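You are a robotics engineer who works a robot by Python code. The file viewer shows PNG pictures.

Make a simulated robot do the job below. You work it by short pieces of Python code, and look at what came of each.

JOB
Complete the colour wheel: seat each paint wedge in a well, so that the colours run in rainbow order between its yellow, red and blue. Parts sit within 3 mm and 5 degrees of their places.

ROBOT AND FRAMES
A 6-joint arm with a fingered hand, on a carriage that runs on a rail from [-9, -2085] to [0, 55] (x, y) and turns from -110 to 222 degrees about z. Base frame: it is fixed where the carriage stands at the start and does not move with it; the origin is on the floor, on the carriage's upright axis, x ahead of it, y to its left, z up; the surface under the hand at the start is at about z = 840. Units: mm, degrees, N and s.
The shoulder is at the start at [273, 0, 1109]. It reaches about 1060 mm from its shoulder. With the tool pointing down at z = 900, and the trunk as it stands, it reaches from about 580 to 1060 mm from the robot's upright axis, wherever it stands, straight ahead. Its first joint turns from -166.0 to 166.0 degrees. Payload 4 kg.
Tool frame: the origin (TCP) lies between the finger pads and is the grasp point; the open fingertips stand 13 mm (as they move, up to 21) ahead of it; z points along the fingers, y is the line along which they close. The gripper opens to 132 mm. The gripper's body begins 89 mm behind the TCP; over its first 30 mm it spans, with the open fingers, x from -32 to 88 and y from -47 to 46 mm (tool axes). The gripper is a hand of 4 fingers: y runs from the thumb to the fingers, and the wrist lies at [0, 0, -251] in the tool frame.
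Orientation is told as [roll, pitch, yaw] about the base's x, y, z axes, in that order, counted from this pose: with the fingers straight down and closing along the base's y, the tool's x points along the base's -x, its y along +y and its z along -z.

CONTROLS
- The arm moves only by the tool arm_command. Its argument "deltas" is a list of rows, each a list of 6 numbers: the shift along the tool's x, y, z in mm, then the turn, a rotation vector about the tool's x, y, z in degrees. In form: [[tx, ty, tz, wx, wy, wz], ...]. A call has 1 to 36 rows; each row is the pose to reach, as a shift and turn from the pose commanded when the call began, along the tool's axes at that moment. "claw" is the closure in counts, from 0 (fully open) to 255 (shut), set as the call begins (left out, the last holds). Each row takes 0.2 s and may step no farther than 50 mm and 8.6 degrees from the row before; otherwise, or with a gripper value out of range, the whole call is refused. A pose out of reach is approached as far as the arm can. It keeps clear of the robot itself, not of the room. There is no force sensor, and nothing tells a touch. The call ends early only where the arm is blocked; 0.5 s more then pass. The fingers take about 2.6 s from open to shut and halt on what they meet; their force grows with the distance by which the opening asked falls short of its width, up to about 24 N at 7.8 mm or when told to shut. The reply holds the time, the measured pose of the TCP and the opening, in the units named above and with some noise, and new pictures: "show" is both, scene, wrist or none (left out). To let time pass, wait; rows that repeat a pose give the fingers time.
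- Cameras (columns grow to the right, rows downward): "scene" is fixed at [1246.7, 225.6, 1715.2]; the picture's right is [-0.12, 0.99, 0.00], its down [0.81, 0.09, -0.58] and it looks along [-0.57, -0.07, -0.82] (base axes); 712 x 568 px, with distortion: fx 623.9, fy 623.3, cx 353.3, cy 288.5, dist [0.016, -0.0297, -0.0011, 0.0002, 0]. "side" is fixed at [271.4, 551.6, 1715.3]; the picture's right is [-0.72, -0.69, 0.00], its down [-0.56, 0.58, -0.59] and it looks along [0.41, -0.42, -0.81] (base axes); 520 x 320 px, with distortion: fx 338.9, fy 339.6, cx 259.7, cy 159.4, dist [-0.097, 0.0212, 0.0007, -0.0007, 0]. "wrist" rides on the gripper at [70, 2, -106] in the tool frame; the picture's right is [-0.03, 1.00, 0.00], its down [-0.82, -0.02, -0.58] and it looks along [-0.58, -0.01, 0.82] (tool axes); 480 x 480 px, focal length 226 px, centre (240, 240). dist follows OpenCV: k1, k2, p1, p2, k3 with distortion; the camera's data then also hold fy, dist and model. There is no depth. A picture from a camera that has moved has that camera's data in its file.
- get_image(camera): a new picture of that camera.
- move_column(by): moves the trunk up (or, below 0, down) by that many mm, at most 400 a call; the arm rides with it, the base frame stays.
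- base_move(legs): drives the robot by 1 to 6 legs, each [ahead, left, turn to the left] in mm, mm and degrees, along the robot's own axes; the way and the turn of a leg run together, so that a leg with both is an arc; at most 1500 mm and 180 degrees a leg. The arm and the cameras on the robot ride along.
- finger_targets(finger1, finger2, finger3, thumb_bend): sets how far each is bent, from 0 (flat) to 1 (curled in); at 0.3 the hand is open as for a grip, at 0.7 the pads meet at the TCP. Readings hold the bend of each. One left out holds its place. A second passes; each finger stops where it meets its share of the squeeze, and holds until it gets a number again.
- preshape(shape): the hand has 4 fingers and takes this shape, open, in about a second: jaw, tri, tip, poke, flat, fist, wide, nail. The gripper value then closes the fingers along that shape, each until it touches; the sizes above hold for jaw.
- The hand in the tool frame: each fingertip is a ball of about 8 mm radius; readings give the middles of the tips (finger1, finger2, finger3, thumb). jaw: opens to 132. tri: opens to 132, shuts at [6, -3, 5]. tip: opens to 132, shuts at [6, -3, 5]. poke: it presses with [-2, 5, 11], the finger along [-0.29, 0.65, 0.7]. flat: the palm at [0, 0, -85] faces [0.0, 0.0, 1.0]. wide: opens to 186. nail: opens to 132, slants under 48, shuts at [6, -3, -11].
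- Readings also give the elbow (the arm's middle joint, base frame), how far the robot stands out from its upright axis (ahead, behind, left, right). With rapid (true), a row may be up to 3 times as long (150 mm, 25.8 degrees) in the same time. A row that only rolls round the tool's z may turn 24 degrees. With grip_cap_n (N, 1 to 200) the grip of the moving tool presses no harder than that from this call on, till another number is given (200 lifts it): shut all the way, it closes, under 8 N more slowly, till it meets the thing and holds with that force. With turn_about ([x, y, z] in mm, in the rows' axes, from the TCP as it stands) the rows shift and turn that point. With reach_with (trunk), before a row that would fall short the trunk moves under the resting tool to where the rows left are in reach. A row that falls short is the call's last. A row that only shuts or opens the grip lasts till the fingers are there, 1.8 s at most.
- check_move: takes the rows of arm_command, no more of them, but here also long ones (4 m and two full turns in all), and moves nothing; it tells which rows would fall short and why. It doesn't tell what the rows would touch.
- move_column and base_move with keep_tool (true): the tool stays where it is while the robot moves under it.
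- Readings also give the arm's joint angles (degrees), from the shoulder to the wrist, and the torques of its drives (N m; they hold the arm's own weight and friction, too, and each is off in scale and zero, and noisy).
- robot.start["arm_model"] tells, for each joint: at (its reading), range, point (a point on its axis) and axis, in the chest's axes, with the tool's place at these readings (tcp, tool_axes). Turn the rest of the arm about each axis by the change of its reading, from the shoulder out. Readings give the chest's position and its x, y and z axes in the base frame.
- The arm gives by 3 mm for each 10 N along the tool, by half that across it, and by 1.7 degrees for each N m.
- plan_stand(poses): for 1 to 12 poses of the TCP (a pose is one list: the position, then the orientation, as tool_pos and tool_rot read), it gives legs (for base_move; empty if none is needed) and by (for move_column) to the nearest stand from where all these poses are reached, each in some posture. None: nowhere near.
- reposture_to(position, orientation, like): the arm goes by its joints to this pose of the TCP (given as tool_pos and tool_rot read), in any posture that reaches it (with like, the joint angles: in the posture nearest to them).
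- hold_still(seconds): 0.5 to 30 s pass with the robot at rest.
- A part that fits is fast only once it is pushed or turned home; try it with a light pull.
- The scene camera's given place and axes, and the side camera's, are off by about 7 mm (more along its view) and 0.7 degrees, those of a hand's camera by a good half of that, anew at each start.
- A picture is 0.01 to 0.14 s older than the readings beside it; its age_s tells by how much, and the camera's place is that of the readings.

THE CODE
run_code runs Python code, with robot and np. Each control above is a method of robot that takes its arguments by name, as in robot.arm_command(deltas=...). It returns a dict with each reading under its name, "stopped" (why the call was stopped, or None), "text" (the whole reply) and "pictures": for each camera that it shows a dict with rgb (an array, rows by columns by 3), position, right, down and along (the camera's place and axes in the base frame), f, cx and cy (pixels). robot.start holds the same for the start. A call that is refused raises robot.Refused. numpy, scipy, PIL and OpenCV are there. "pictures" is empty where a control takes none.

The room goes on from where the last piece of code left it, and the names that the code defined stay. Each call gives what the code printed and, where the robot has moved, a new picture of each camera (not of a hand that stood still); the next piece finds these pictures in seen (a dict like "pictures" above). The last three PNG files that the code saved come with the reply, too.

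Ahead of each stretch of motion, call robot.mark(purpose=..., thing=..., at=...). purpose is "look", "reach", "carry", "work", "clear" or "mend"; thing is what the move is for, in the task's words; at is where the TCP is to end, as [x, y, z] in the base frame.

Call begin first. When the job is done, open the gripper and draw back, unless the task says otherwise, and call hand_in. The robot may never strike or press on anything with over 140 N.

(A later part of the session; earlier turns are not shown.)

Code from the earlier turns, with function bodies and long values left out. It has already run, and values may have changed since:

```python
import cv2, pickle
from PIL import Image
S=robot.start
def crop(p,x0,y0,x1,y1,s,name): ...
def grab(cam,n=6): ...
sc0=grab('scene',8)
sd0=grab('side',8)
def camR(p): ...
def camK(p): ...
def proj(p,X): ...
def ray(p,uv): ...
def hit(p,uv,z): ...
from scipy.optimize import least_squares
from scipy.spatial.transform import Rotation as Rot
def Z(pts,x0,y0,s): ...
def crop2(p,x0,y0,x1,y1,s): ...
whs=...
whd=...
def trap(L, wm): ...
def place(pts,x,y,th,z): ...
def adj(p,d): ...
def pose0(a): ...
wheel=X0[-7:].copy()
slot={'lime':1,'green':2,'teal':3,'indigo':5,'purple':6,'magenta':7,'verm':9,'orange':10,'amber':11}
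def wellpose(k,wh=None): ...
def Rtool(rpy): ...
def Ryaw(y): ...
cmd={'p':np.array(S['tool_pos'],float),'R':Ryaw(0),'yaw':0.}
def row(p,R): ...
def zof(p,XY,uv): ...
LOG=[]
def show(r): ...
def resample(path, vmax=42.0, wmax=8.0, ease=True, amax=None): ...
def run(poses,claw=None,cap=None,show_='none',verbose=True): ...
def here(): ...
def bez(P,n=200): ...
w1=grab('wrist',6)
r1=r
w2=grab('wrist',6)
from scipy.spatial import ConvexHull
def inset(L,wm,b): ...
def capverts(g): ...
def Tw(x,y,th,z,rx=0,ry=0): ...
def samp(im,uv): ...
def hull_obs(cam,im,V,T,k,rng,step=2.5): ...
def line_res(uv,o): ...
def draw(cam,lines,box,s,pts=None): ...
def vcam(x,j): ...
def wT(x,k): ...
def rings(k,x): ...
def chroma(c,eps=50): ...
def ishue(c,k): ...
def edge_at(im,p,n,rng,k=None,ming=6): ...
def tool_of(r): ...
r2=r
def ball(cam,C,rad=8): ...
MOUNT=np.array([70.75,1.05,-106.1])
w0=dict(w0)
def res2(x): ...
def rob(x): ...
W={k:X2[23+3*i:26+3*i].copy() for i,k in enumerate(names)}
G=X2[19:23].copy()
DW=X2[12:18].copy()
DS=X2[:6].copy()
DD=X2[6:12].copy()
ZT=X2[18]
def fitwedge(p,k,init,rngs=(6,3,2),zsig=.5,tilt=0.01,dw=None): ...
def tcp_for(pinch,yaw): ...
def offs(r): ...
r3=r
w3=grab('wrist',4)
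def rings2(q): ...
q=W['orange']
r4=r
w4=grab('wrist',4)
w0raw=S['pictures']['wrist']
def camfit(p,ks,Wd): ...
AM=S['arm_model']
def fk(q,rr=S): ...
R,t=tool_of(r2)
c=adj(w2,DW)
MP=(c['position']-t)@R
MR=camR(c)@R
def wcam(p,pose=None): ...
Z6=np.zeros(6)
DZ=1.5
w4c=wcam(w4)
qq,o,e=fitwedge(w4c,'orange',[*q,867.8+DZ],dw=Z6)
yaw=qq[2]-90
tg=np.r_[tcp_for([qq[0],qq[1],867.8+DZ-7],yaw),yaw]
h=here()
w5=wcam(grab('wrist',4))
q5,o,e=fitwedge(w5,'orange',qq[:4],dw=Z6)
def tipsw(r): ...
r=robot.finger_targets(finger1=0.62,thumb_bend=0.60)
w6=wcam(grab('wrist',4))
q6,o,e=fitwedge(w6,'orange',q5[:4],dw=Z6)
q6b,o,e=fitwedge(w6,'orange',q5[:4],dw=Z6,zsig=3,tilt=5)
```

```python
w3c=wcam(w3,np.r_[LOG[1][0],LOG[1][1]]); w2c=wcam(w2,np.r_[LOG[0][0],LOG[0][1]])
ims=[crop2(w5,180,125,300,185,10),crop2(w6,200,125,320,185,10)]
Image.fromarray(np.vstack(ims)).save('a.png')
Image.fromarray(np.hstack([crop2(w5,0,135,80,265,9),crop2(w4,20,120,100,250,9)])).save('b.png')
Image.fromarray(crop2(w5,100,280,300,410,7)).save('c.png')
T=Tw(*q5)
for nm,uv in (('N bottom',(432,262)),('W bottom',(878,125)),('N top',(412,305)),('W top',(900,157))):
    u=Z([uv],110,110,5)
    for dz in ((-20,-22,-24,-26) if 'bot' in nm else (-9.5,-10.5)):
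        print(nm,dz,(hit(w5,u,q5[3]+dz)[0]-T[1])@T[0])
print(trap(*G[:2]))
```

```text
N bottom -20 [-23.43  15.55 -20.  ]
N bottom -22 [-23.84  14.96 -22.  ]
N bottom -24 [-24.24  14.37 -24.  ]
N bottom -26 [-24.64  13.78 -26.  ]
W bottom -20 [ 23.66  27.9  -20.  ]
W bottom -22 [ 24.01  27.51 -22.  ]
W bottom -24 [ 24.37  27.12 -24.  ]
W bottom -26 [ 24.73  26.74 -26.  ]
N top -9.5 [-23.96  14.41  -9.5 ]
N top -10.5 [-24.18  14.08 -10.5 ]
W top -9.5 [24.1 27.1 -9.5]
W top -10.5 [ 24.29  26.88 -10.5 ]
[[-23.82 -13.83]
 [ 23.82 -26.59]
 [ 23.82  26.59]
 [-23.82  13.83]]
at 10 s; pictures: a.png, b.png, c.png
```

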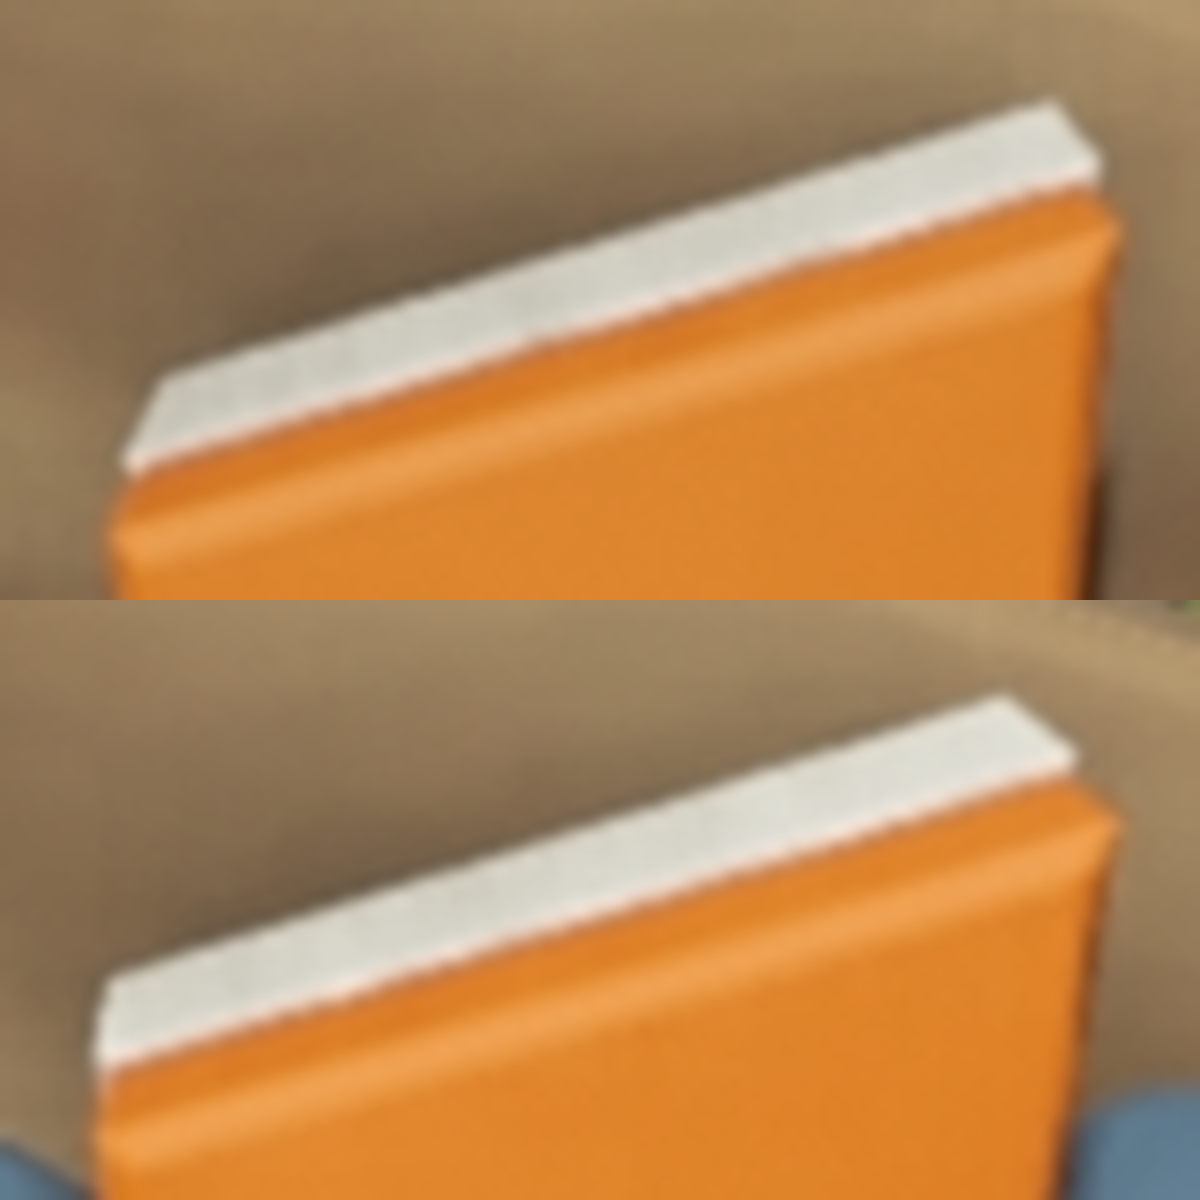

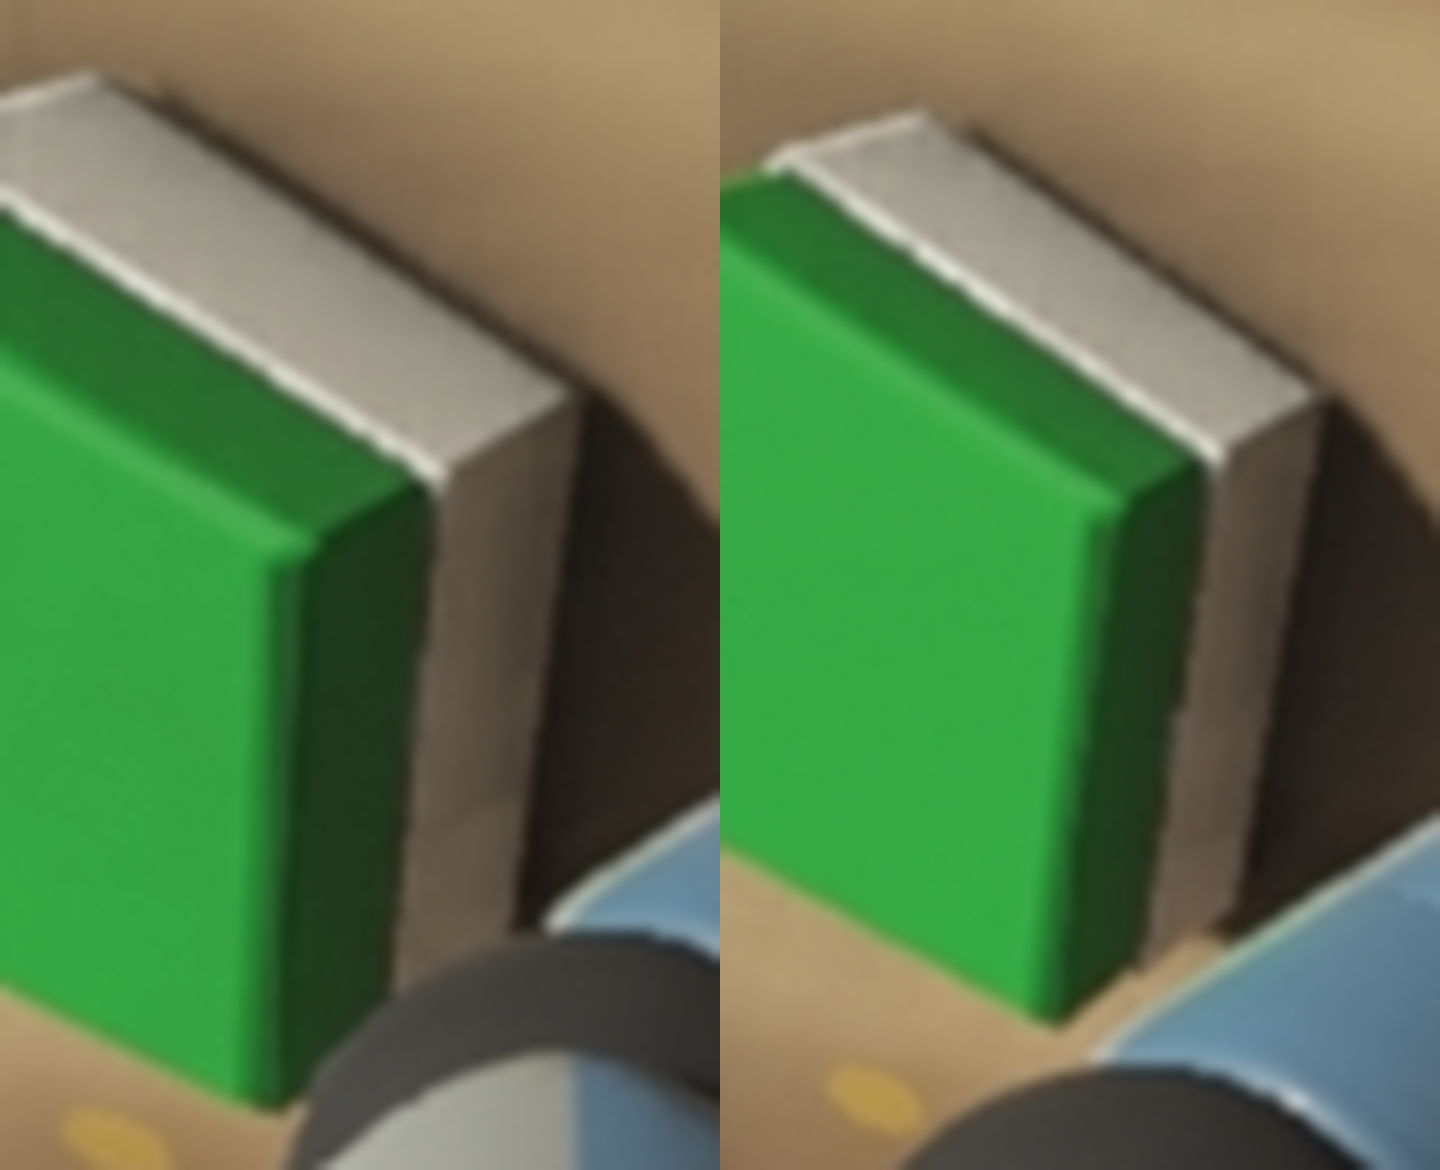

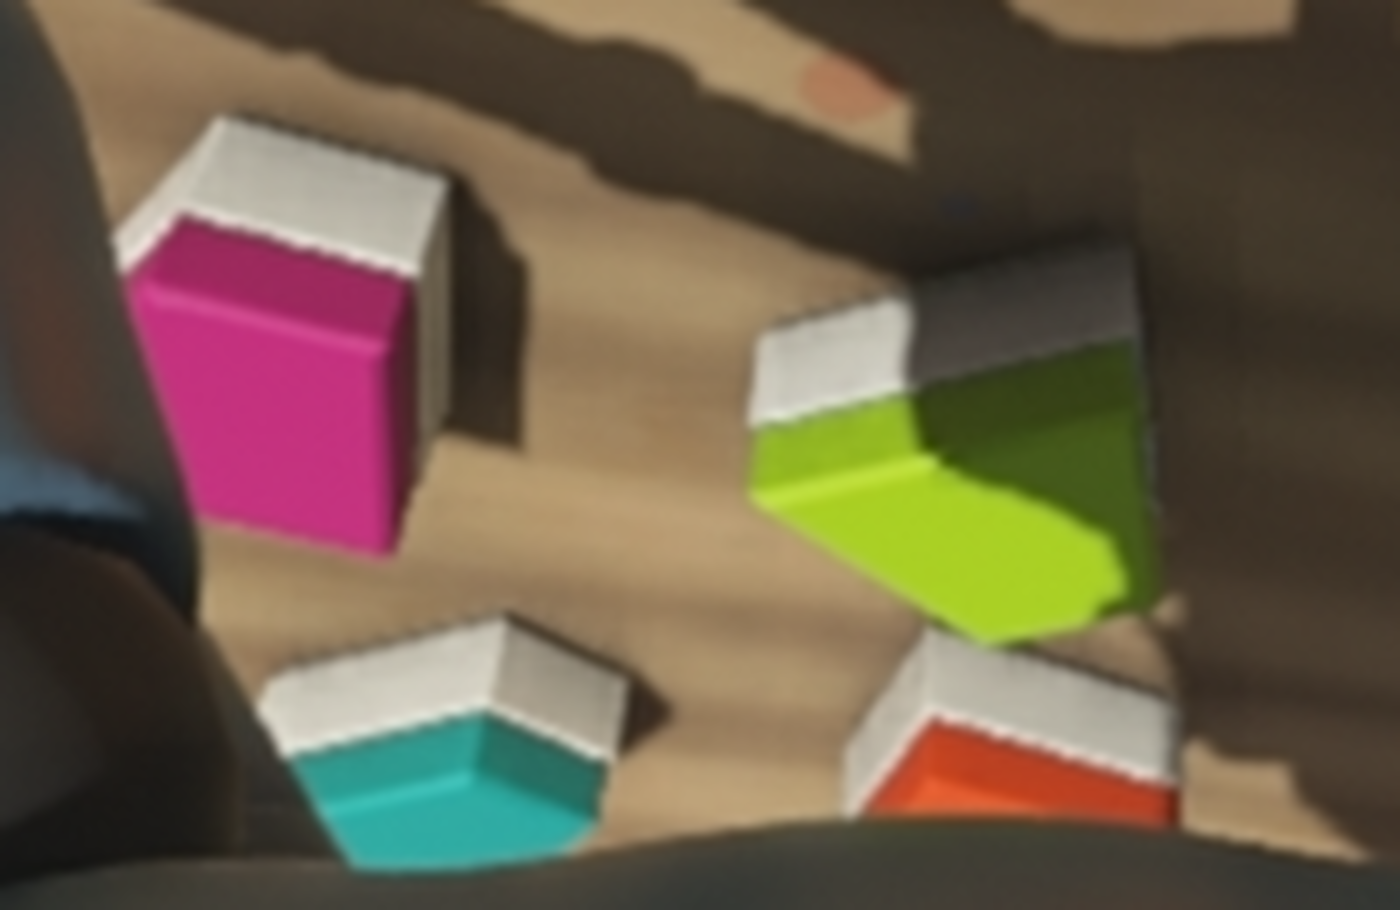

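```python
GB=np.array([48.7,41.5,24.0])
def allverts(): 
    return np.vstack([capverts(G),np.c_[trap(*GB[:2]),np.full(4,-G[3])],np.c_[trap(*GB[:2]),np.full(4,-GB[2])]])
def base_obs(cam,im,V,T,rng):
    uv=proj(cam,V@T[0].T+T[1]); h=ConvexHull(uv).vertices; c=uv.mean(0); out=[]
    for a,b in zip(h,np.roll(h,-1)):
        if max(a,b)<16: continue
        if min(a,b)<16: a,b=max(a,b),max(a,b)-4
        d=uv[b]-uv[a]; l=np.linalg.norm(d)
        if l<5: continue
        n=np.array([d[1],-d[0]])/l
        if n@(uv[a]-c)<0: n=-n
        for t in np.arange(2.,l-1.8,2.5 if l>15 else .7):
            e=edge_at(im,uv[a]+d*t/l,n,rng,None,ming=8)
            if e is not None: out.append((a,b,*e))
    return np.array(out).reshape(-1,4)
def fitfull(cam,k,init,rngs=(5,3,2,2),zsig=1.5,tilt=4.,held=True,base=True):
    im=cam['rgb'].astype(float); V=allverts()
    q=np.r_[init,np.zeros(6-len(init))].astype(float); q0=q.copy()
    for rng in rngs:
        T=Tw(*q); o=hull_obs(cam,im,V[:12],T,k,rng)
        if held:
            cp=proj(cam,np.array([[-24,0,-4.],[24,0,-4.]])@T[0].T+T[1])
            o=o[np.linalg.norm(o[:,None,2:]-cp[None],axis=2).min(1)>13]
        if base: o=np.vstack([o,base_obs(cam,im,V,T,min(rng,3))])
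        def rs(q):
            T=Tw(*q); r=line_res(proj(cam,V@T[0].T+T[1]),o)/.4
            return np.r_[np.sign(r)*np.sqrt(np.log1p(r*r))*.6,(q[3]-q0[3])/zsig,(q[4:]-q0[4:])/tilt]
        f=least_squares(rs,q); q=f.x
    T=Tw(*q); e=line_res(proj(cam,V@T[0].T+T[1]),o)
    return q,o,np.median(abs(e))
def rings3(q): T=Tw(*q); V=allverts()@T[0].T+T[1]; return [V[4:8],V[16:]]
def inhand(q,pose):
    T=Tw(*q); R=Ryaw(pose[3]); top=(T[1]-pose[:3])@R; bot=(T[1]+T[0]@[0,0,-24]-pose[:3])@R
    return 'top %s bottom %s dyaw %.2f rx %.2f ry %.2f'%(top,bot,(q[2]-pose[3]-90+90)%180-90,q[4],q[5])
a5,o5,e=fitfull(w5,'orange',q5,held=False); print(inhand(a5,w5['pose']),e)
a4,o4,e=fitfull(w4c,'orange',q5,held=False); print(inhand(a4,w4c['pose']),e)
a6,o6,e=fitfull(w6,'orange',q6); print(inhand(a6,w6['pose']),e)
Image.fromarray(np.hstack([draw(w5,rings3(a5),(180,125,320,255),6,o5[:,2:]),draw(w6,rings3(a6),(190,125,330,255),6,o6[:,2:])])).save('a.png')
```

```text
top [17.72  0.68 -1.94] bottom [17.61  0.81 22.06] dyaw 0.06 rx -0.26 ry -0.30 0.14125040997596924
top [19.66  0.45 22.46] bottom [19.76  0.53 46.46] dyaw 0.59 rx 0.23 ry -0.21 0.12048999793837611
top [17.78  9.77 -2.22] bottom [17.52  8.7  21.75] dyaw -0.32 rx -0.63 ry 2.55 0.09438657819522858
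at 10 s; pictures: a.png
```

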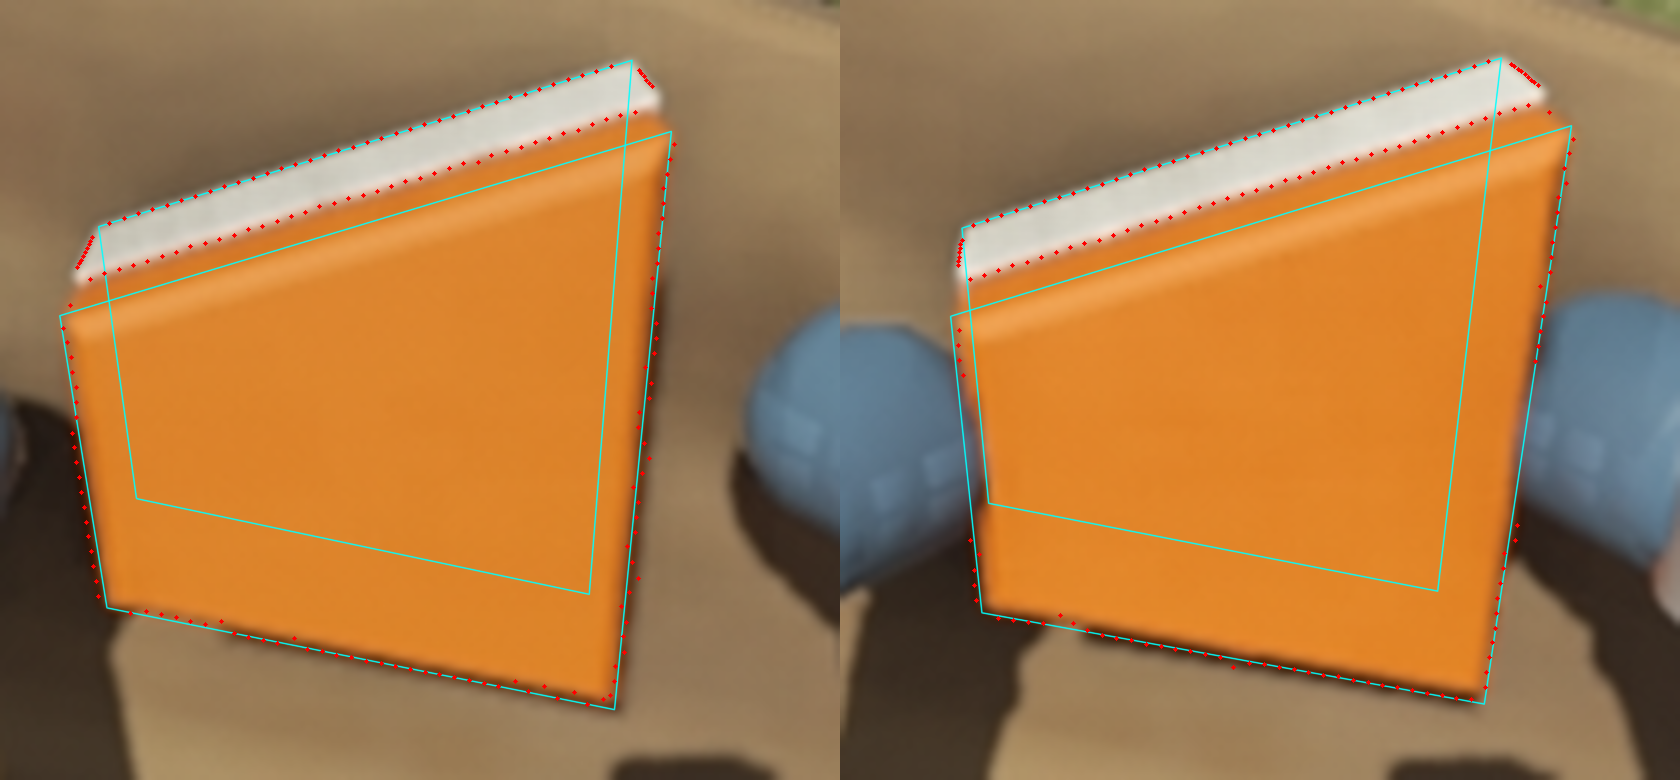

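```python
cs=adj(sc0,DS); cd=adj(sd0,DD)
def rs(v):
    r=[]
    for k,a in (('Y',0),('B',120),('R',240)):
        X=place(trap(v[5],v[6])+[v[4],0],v[0],v[1],v[2]+a,v[3])
        r.append((proj(cs,X)-whs[k]).ravel()/.2); r.append((proj(cd,X)-whd[k]).ravel()/.4)
    return np.r_[np.concatenate(r),(v[3]-(ZT-6))/1.]
wheel=least_squares(rs,wheel).x; print(wheel)
def carrypath(h,tg,lift=55,drop=35):
    return bez([h,h+[0,0,lift,0],h+[0,0,lift+15,0],tg+[0,0,drop+10,0],tg+[0,0,drop-10,0],tg],400)
def rel(q,pose):  # wedge in the hand: point of its lower body, yaw offset
    T=Tw(*q); R=Ryaw(pose[3]); return (T[1]+T[0]@[0,0,-22]-pose[:3])@R, q[2]-pose[3]
pb,dy=rel(a6,w6['pose']); wp=wellpose('orange'); yaw=wp[2]-dy
tg=np.r_[np.array([wp[0],wp[1],0])-Ryaw(yaw)@pb,yaw]; tg[2]=901; print(wp,tg)
robot.mark(purpose='carry',thing='orange paint wedge',at=[float(tg[0]),float(tg[1]),876.])
path=carrypath(here(),tg); ps=resample(path); print(ps)
r=run(ps); r7=r; print(offs(r))
w7=wcam(grab('wrist',4)); sc7=grab('scene',4)
crop(w7,0,0,480,480,2.7,'a.png')
```

```text
[839.01 398.57 145.55 863.26  86.7   49.1   41.77]
[845.74 485.01  85.55] [862.61 474.98 901.    -4.13]
[[607.29  39.62 883.98  16.91]
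 [618.59  58.89 906.51  15.98]
 [638.57  92.96 917.84  14.33]
 [659.17 128.08 923.93  12.63]
 [679.9  163.44 927.81  10.92]
 [700.69 198.88 930.41   9.21]
 [721.5  234.37 932.08   7.5 ]
 [742.33 269.88 932.99   5.78]
 [763.16 305.4  933.2    4.07]
 [783.98 340.91 932.67   2.35]
 [804.8  376.41 931.24   0.63]
 [825.58 411.84 928.49  -1.08]
 [846.22 447.04 923.09  -2.78]
 [859.89 470.34 913.65  -3.9 ]
 [862.61 474.98 901.    -4.13]]
t 13.7 pos [862.9, 474.7, 899.8] rot [0.1, -0.1, -4.0] open 42.9 stopped None
  tips [[18.7, 41.7, 7.1], [-18.0, 103.0, -13.7], [-18.2, -103.9, -12.8], [17.9, -17.2, 0.4]] bend [0.5, 0.0, 0.0, 0.61] q [-38.8, 63.2, 0.0, 50.5, 0.0, 66.3, -47.3]
[ 0.29 -0.28 -1.2   0.13]
at 14 s; pictures: scene, wrist, side, a.png
```

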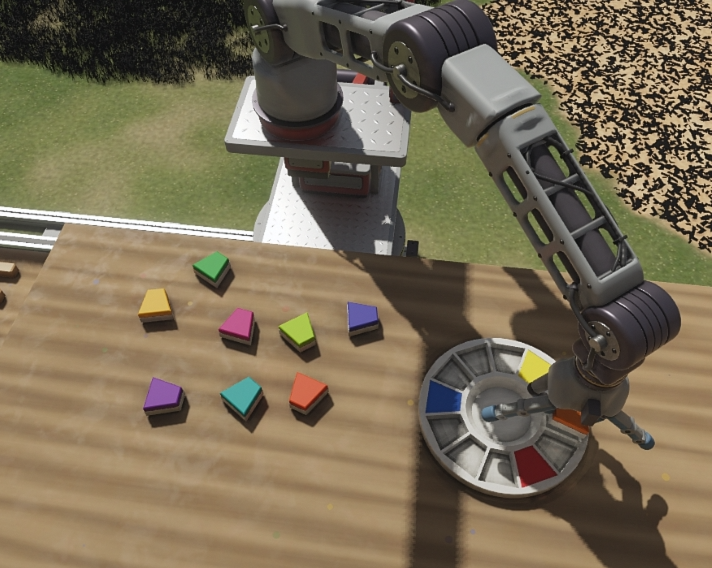

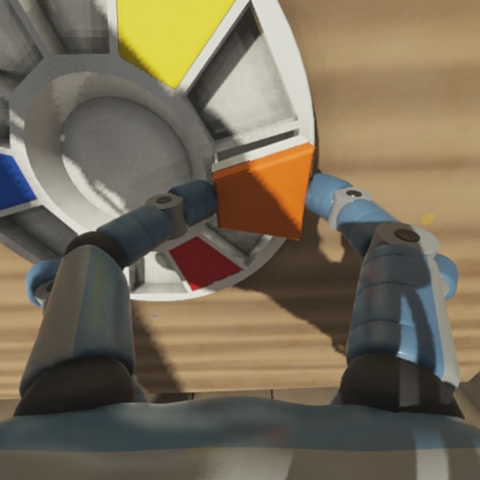

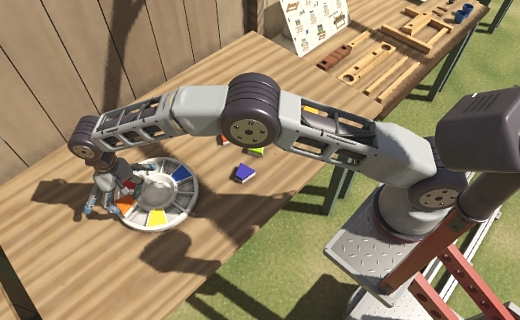

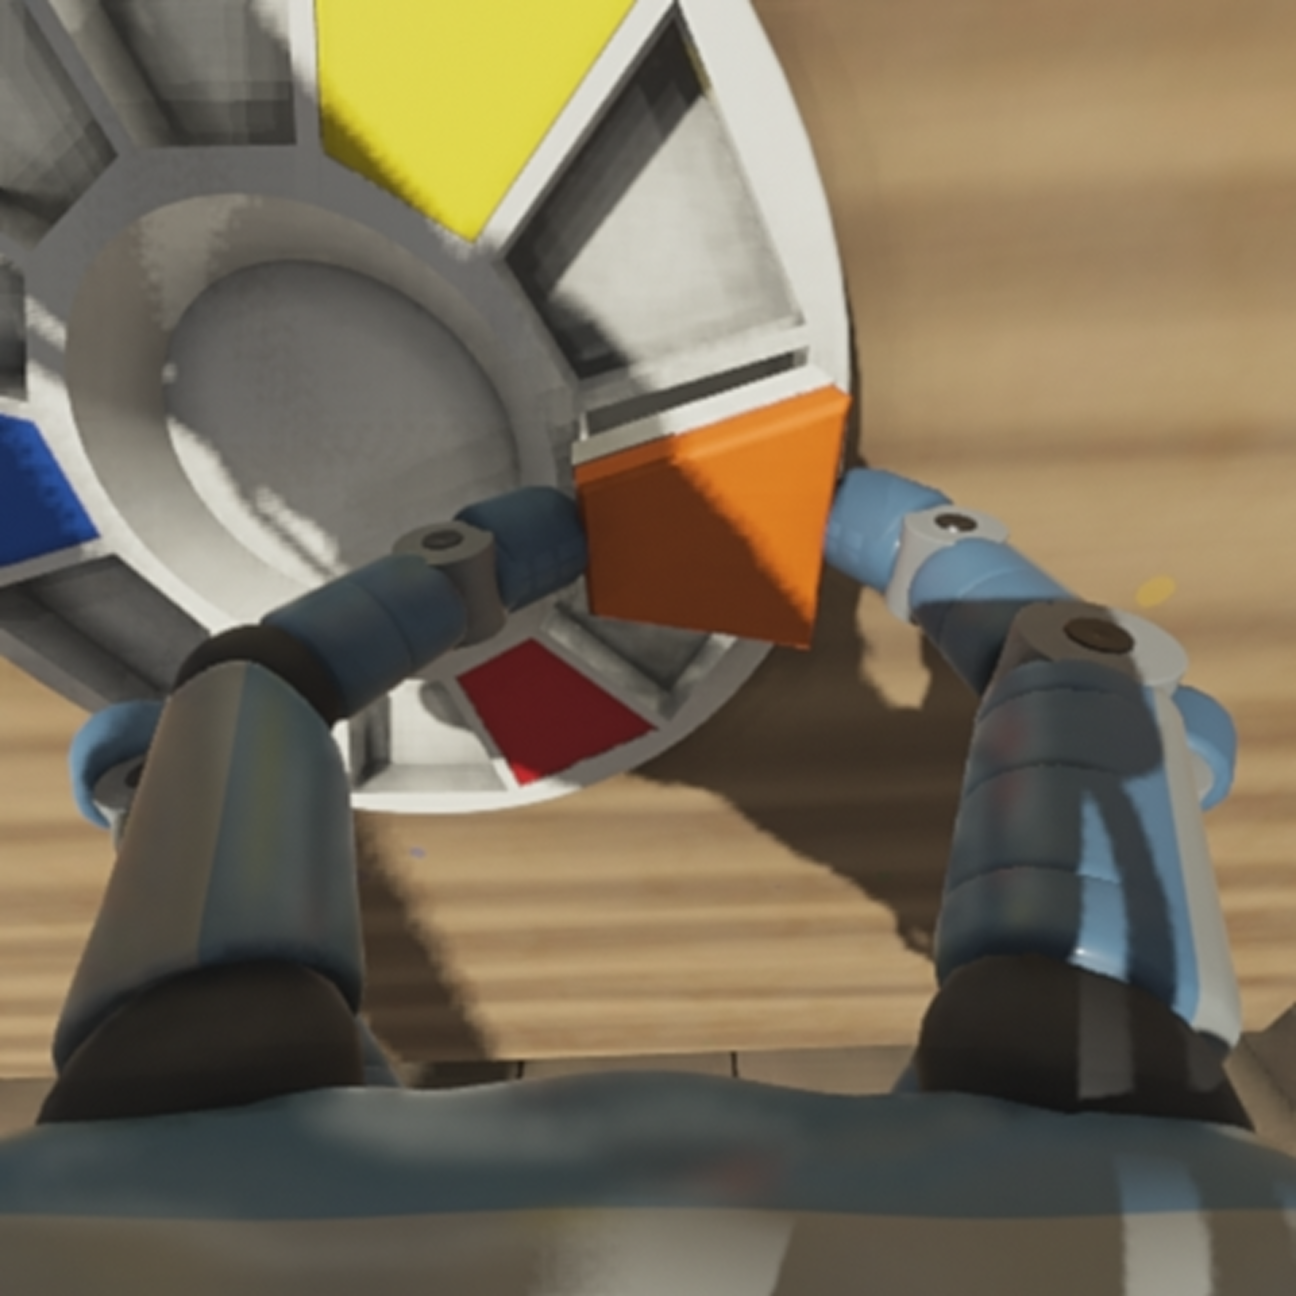

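```python
WG=np.array([86.7,49.5,42.2, 86.7,49.1,41.8, 124.,56.])  # well Rm,L,w ; paint Rm,L,w ; outer R ; bowl R
def wheelpts(g):
    P=[]
    for i in range(12):
        gg=g[3:6] if i%4==0 else g[0:3]
        P.append(place(trap(gg[1],gg[2])+[gg[0],0],0,0,30*i,0))
    t=np.radians(np.arange(120)*3.)
    P.append(np.c_[g[6]*np.cos(t),g[6]*np.sin(t),0*t])
    return np.vstack(P)
def fingermask(cam,r,extra=()):
    m=np.zeros((480,480),np.uint8)
    cv2.fillPoly(m,[np.array([(0,395),(20,250),(60,235),(120,185),(165,170),(222,172),(222,220),(180,248),(138,275),(145,392),(335,392),(340,262),(325,228),(298,215),(298,168),(360,168),(400,210),(465,245),(480,395),(480,480),(0,480)],np.int32)],1)
    for V in extra:
        uv=proj(cam,V); cv2.fillConvexPoly(m,np.round(uv[ConvexHull(uv).vertices]).astype(np.int32),1)
    return cv2.dilate(m,np.ones((7,7),np.uint8))
PRI={0:'Y',4:'B',8:'R'}
def wheel_obs(cam,im,g,T,rng,mask=None,skip=()):
    V=wheelpts(g)@T[0].T+T[1]; uv=proj(cam,V); dep=(V-cam['position'])@camR(cam)[2]; out=[]
    H,Wd=im.shape[:2]
    segs=[(4*i+j,4*i+(j+1)%4,i) for i in range(12) if i not in skip for j in range(4)]+[(48+j,48+(j+1)%120,-1) for j in range(120)]
    for a,b,i in segs:
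        if min(dep[a],dep[b])<20: continue
        d=uv[b]-uv[a]; l=np.linalg.norm(d); n=np.array([-d[1],d[0]])/l
        for t in (np.arange(3,l-3,3.) if i>=0 else [l/2]):
            p=uv[a]+d*t/l
            if not(6<p[0]<Wd-6 and 6<p[1]<H-6): continue
            if mask is not None and mask[int(p[1]),int(p[0])]: continue
            e=edge_at(im,p,n,rng if i in PRI or i<0 else min(rng,2),PRI.get(i),ming=8)
            if e is not None: out.append((a,b,*e))
    return np.array(out).reshape(-1,4)
def rho(r): return np.sign(r)*np.sqrt(np.log1p(r*r))*.6
def fitwheel(cam,init,mask,skip=(),freeg=False,rngs=(8,4,2,1.5),zsig=1.5,tilt=.3):
    im=cam['rgb'].astype(float); q=np.r_[init,np.zeros(6-len(init)),WG].astype(float); q0=q.copy()
    for it,rng in enumerate(rngs):
        o=wheel_obs(cam,im,q[6:],Tw(*q[:6]),rng,mask,skip)
        if it==0: o=o[np.isin(o[:,0]//4,[0,4,8])]
        def rs(v):
            qq=np.r_[v,q[len(v):]]; T=Tw(*qq[:6]); r=line_res(proj(cam,wheelpts(qq[6:])@T[0].T+T[1]),o)/(.5 if it else 1.5)
            return np.r_[rho(r),(qq[3]-q0[3])/zsig,(qq[4:6]-q0[4:6])/tilt,(qq[6:]-q0[6:])/[.5,1,1,.5,1,1,3,1],(qq[:3]-q0[:3])/[8,8,3]]
        n=14 if (freeg and it) else 6
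        q[:n]=least_squares(rs,q[:n]).x
    T=Tw(*q[:6]); e=line_res(proj(cam,wheelpts(q[6:])@T[0].T+T[1]),o)
    return q,o,np.median(abs(e))
def wheellines(q):
    T=Tw(*q[:6]); V=wheelpts(q[6:])@T[0].T+T[1]; return [V[4*i:4*i+4] for i in range(12)]+[V[48:]]
def moved(q,p0,p1):
    d=p1[3]-p0[3]; c=Rot.from_euler('z',d,degrees=True).apply(np.array([q[0],q[1],q[3]])-p0[:3])+p1[:3]
    return np.array([c[0],c[1],q[2]+d,c[2],q[4],q[5]])
def wverts(q): T=Tw(*q); return allverts()@T[0].T+T[1]
a7,o7,e=fitfull(w7,'orange',moved(a6,w6['pose'],w7['pose'])); print(inhand(a7,w7['pose']),e)
m=fingermask(w7,r7,[wverts(a7)])
for rr_ in (118,121,124,127): print(rr_,end=' ')
print(np.linalg.norm(hit(w7,Z([(752,0),(820,180),(848,330),(600,778),(420,812)],0,0,2.7),864.5)[:,:2]-wheel[:2],axis=1))
WG[6]=124
qw,ow,e=fitwheel(w7,[*wheel[:3],wheel[3]+1.3],m,freeg=True); print(qw,e,len(ow))
Image.fromarray(draw(w7,wheellines(qw)+rings3(a7),(0,0,340,320),4,np.vstack([ow[:,2:],o7[:,2:]]))).save('a.png')
Image.fromarray(draw(w7,rings3(a7),(195,115,335,255),9,o7[:,2:])).save('b.png')
```

```text
top [17.35 12.11 -0.83] bottom [17.27  9.82 23.06] dyaw -0.42 rx -0.24 ry 5.48 0.14382152044223467
118 121 124 127 [125.89 125.04 125.   120.1  120.63]
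[837.62 400.13 144.98 865.02   0.27  -0.08  86.77  49.51  42.28  86.75  48.83  42.12 123.12  56.  ] 0.15427355816634145 449
at 14 s; pictures: a.png, b.png
```

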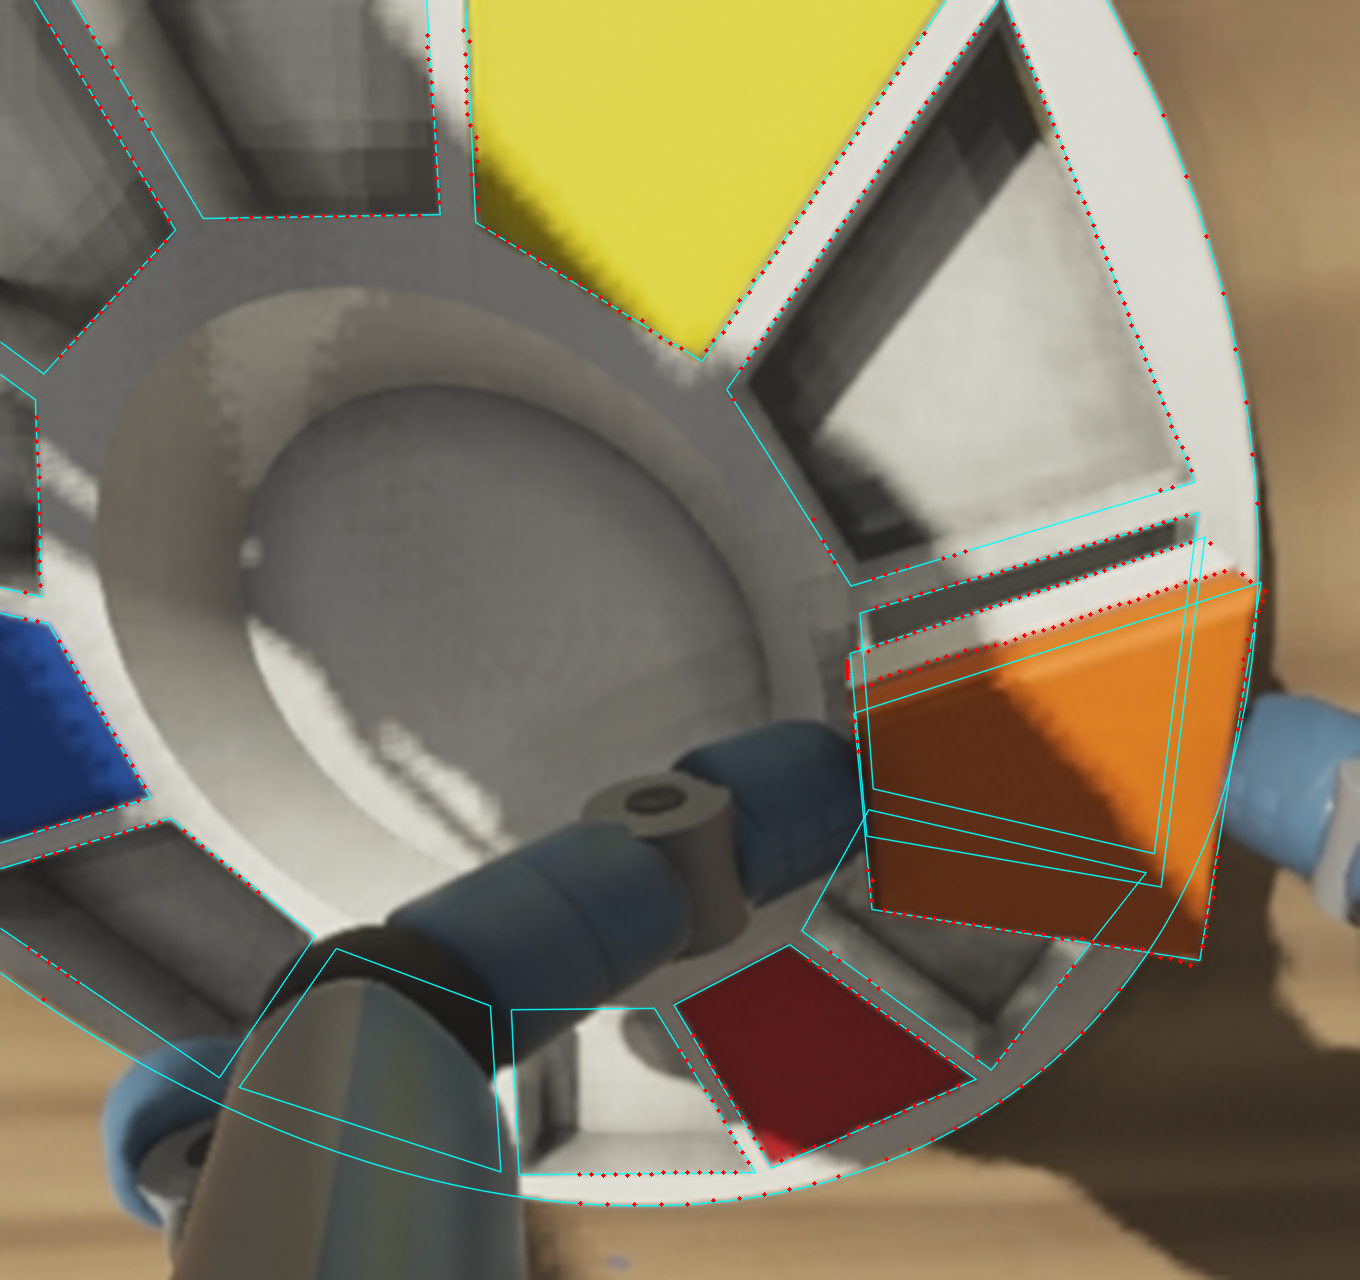

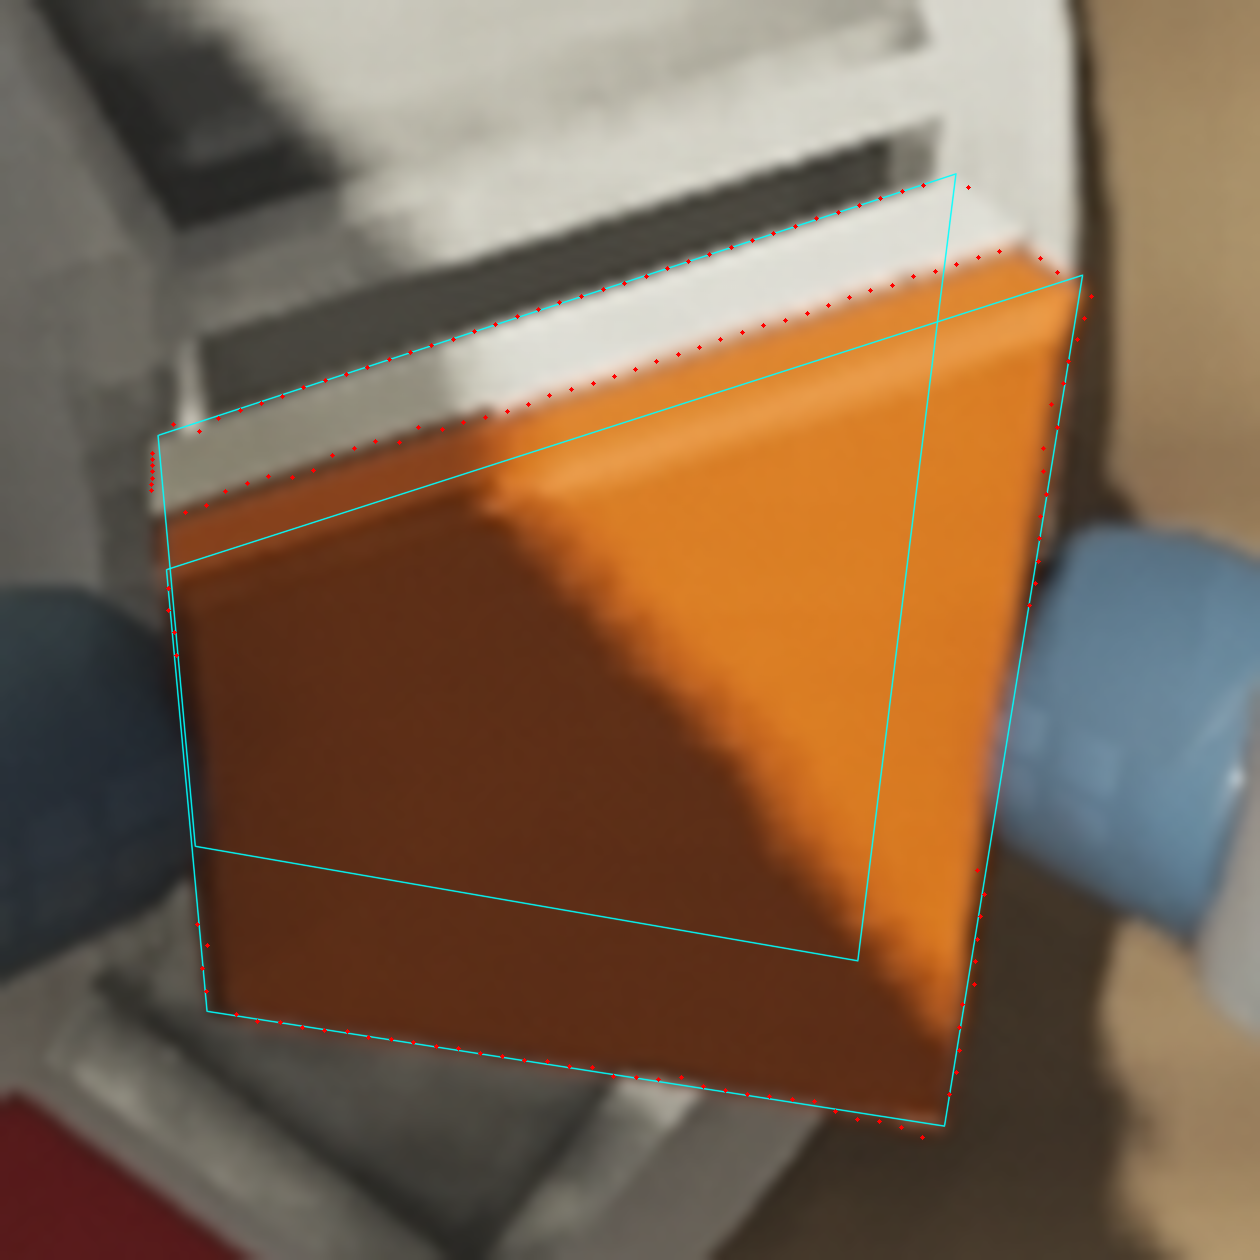

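```python
WG[:]=qw[6:]
def Rp(q): return Ryaw(q[3])@Rot.from_euler('XY',[q[4],q[5]],degrees=True).as_matrix() if len(q)>4 else Ryaw(q[3])
def pose_from(p,R,yaw0):
    f=least_squares(lambda v:Rot.from_matrix(Rp([0,0,0,*v]).T@R).as_rotvec(),[yaw0,0,0]); return np.r_[p,f.x]
cmd['q']=np.r_[cmd['p'],cmd['yaw'],0,0]
def here(): return cmd['q'].copy()
def resample(path,vmax=42.,wmax=8.0,ease=True):
    d=np.diff(path,axis=0)
    cost=np.maximum(np.linalg.norm(d[:,:3],axis=1)/vmax,np.linalg.norm(d[:,3:],axis=1)/wmax)
    s=np.r_[0,np.cumsum(cost)]; T=s[-1]; n=max(1,int(np.ceil(T)))
    while True:
        w=np.minimum(1,np.minimum((np.arange(n)+1)*0.4,(n-np.arange(n))*0.35)) if ease else np.ones(n)
        if w.sum()>=T-1e-9: break
        n+=1
    t=np.cumsum(w)/w.sum()*T
    return np.array([np.interp(t,s,path[:,i]) for i in range(path.shape[1])]).T
def run(poses,verbose=True):
    r=None
    for i in range(0,len(poses),36):
        ch=poses[i:i+36]
        r=robot.arm_command(deltas=[[float(v) for v in row(q[:3],Rp(q))] for q in ch])
        cmd['q']=np.array(ch[-1],float); cmd['p']=cmd['q'][:3].copy(); cmd['yaw']=cmd['q'][3]; cmd['R']=Rp(cmd['q'])
        LOG.append((cmd['q'].copy(),r))
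        if r['stopped']: print('STOPPED',r['text']); break
    if verbose: show(r); print('  off',np.array(r['tool_pos'])-cmd['p'],np.degrees(Rot.from_matrix(Rtool(r['tool_rot'])@cmd['R'].T).as_rotvec()),'tq',r['joint torques'])
    return r
def wcam(p,pose=None):
    pose=here() if pose is None else pose
    R=Rp(pose); q=dict(p); q['position']=pose[:3]+R@MP; q['right'],q['down'],q['along']=MR@R.T; q['pose']=np.array(pose)
    return q
def q_of(R,t,th0):
    e=Rot.from_matrix(R).as_euler('ZYX',degrees=True); return np.array([t[0],t[1],th0+(e[0]-th0+180)%360-180,t[2],e[2],e[1]])
def moved(q,p0,p1):
    D=Rp(p1)@Rp(p0).T; T=Tw(*q); return q_of(D@T[0],D@(T[1]-p0[:3])+p1[:3],q[2]+p1[3]-p0[3])
def inhand(q,pose):
    T=Tw(*q); R=Rp(pose); top=(T[1]-pose[:3])@R; bot=(T[1]+T[0]@[0,0,-24]-pose[:3])@R
    return 'in hand: top %s bottom %s dyaw %.2f | world rx %.2f ry %.2f'%(top,bot,(q[2]-pose[3]-90+90)%180-90,q[4],q[5])
def wellT(qw,k):
    T=Tw(*qw[:6]); a=30*slot[k]; Q=Rot.from_euler('z',a,degrees=True).as_matrix()
    return T[0]@Q,T[1]+T[0]@Q@[WG[0],0,0]
def tool_for(q,pose,Tt,top):
    # tool pose that puts the held wedge square over the well, its top 'top' mm over the rim
    T=Tw(*q); D=Tt[0]@T[0].T; c=Tt[1]+Tt[0]@[0,0,top]
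    dy=np.degrees(np.arctan2(D[1,0],D[0,0]))
    return pose_from(c+D@(pose[:3]-T[1]),D@Rp(pose),pose[3]+dy)
def inwell(q,Tt):
    T=Tw(*q); e=Rot.from_matrix(Tt[0].T@T[0]).as_euler('ZYX',degrees=True)
    return 'vs well: top %s bottom %s yaw %.2f ry %.2f rx %.2f'%((T[1]-Tt[1])@Tt[0],(T[1]+T[0]@[0,0,-26]-Tt[1])@Tt[0],*e)
Tt=wellT(qw,'orange'); print(inwell(a7,Tt))
tg=tool_for(a7,w7['pose'],Tt,29.); print(tg)
r=run(resample(bez([here(),tg]),vmax=8,wmax=4)); r8=r
w8=wcam(grab('wrist',4))
a8,o8,e=fitfull(w8,'orange',moved(a7,w7['pose'],w8['pose'])); print(inhand(a8,w8['pose']),e)
qw8,ow,e=fitwheel(w8,qw[:6],fingermask(w8,r,[wverts(a8)]),rngs=(4,3,2,1.5)); print(qw8[:6],e)
print(inwell(a8,wellT(qw8,'orange')))
Image.fromarray(draw(w8,wheellines(qw8)+rings3(a8),(150,90,350,290),6,np.vstack([ow[:,2:],o8[:,2:]]))).save('a.png')
```

```text
vs well: top [ 1.7  -0.66 37.11] bottom [-0.7  -0.89 11.22] yaw 0.46 ry 5.29 rx -0.45
[861.65 473.31 891.66  -4.65  -5.3    0.41]
t 14.7 pos [861.9, 473.3, 891.5] rot [5.5, 0.3, -4.5] open 42.9 stopped None
  tips [[18.7, 41.7, 7.1], [-18.0, 103.0, -13.7], [-18.2, -103.9, -12.8], [17.9, -17.2, 0.4]] bend [0.5, 0.0, 0.0, 0.61] q [-37.3, 60.6, 0.0, 57.4, 4.9, 58.6, -50.6]
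  off [ 0.25 -0.01 -0.16] [ 0.19 -0.13  0.11] tq [0.58, -33.35, 0.4, -9.53, 0.25, -0.04, 0.08]
in hand: top [17.26 12.11 -0.77] bottom [17.29  9.94 23.13] dyaw -0.30 | world rx 0.48 ry -0.08 0.13502994658414152
[837.54 400.4  145.14 864.52   0.52  -0.21] 0.17489669270120636
vs well: top [-0.34 -0.33 29.68] bottom [-0.14 -0.31  3.68] yaw -0.09 ry -0.43 rx 0.04
at 15 s; pictures: scene, wrist, side, a.png
```

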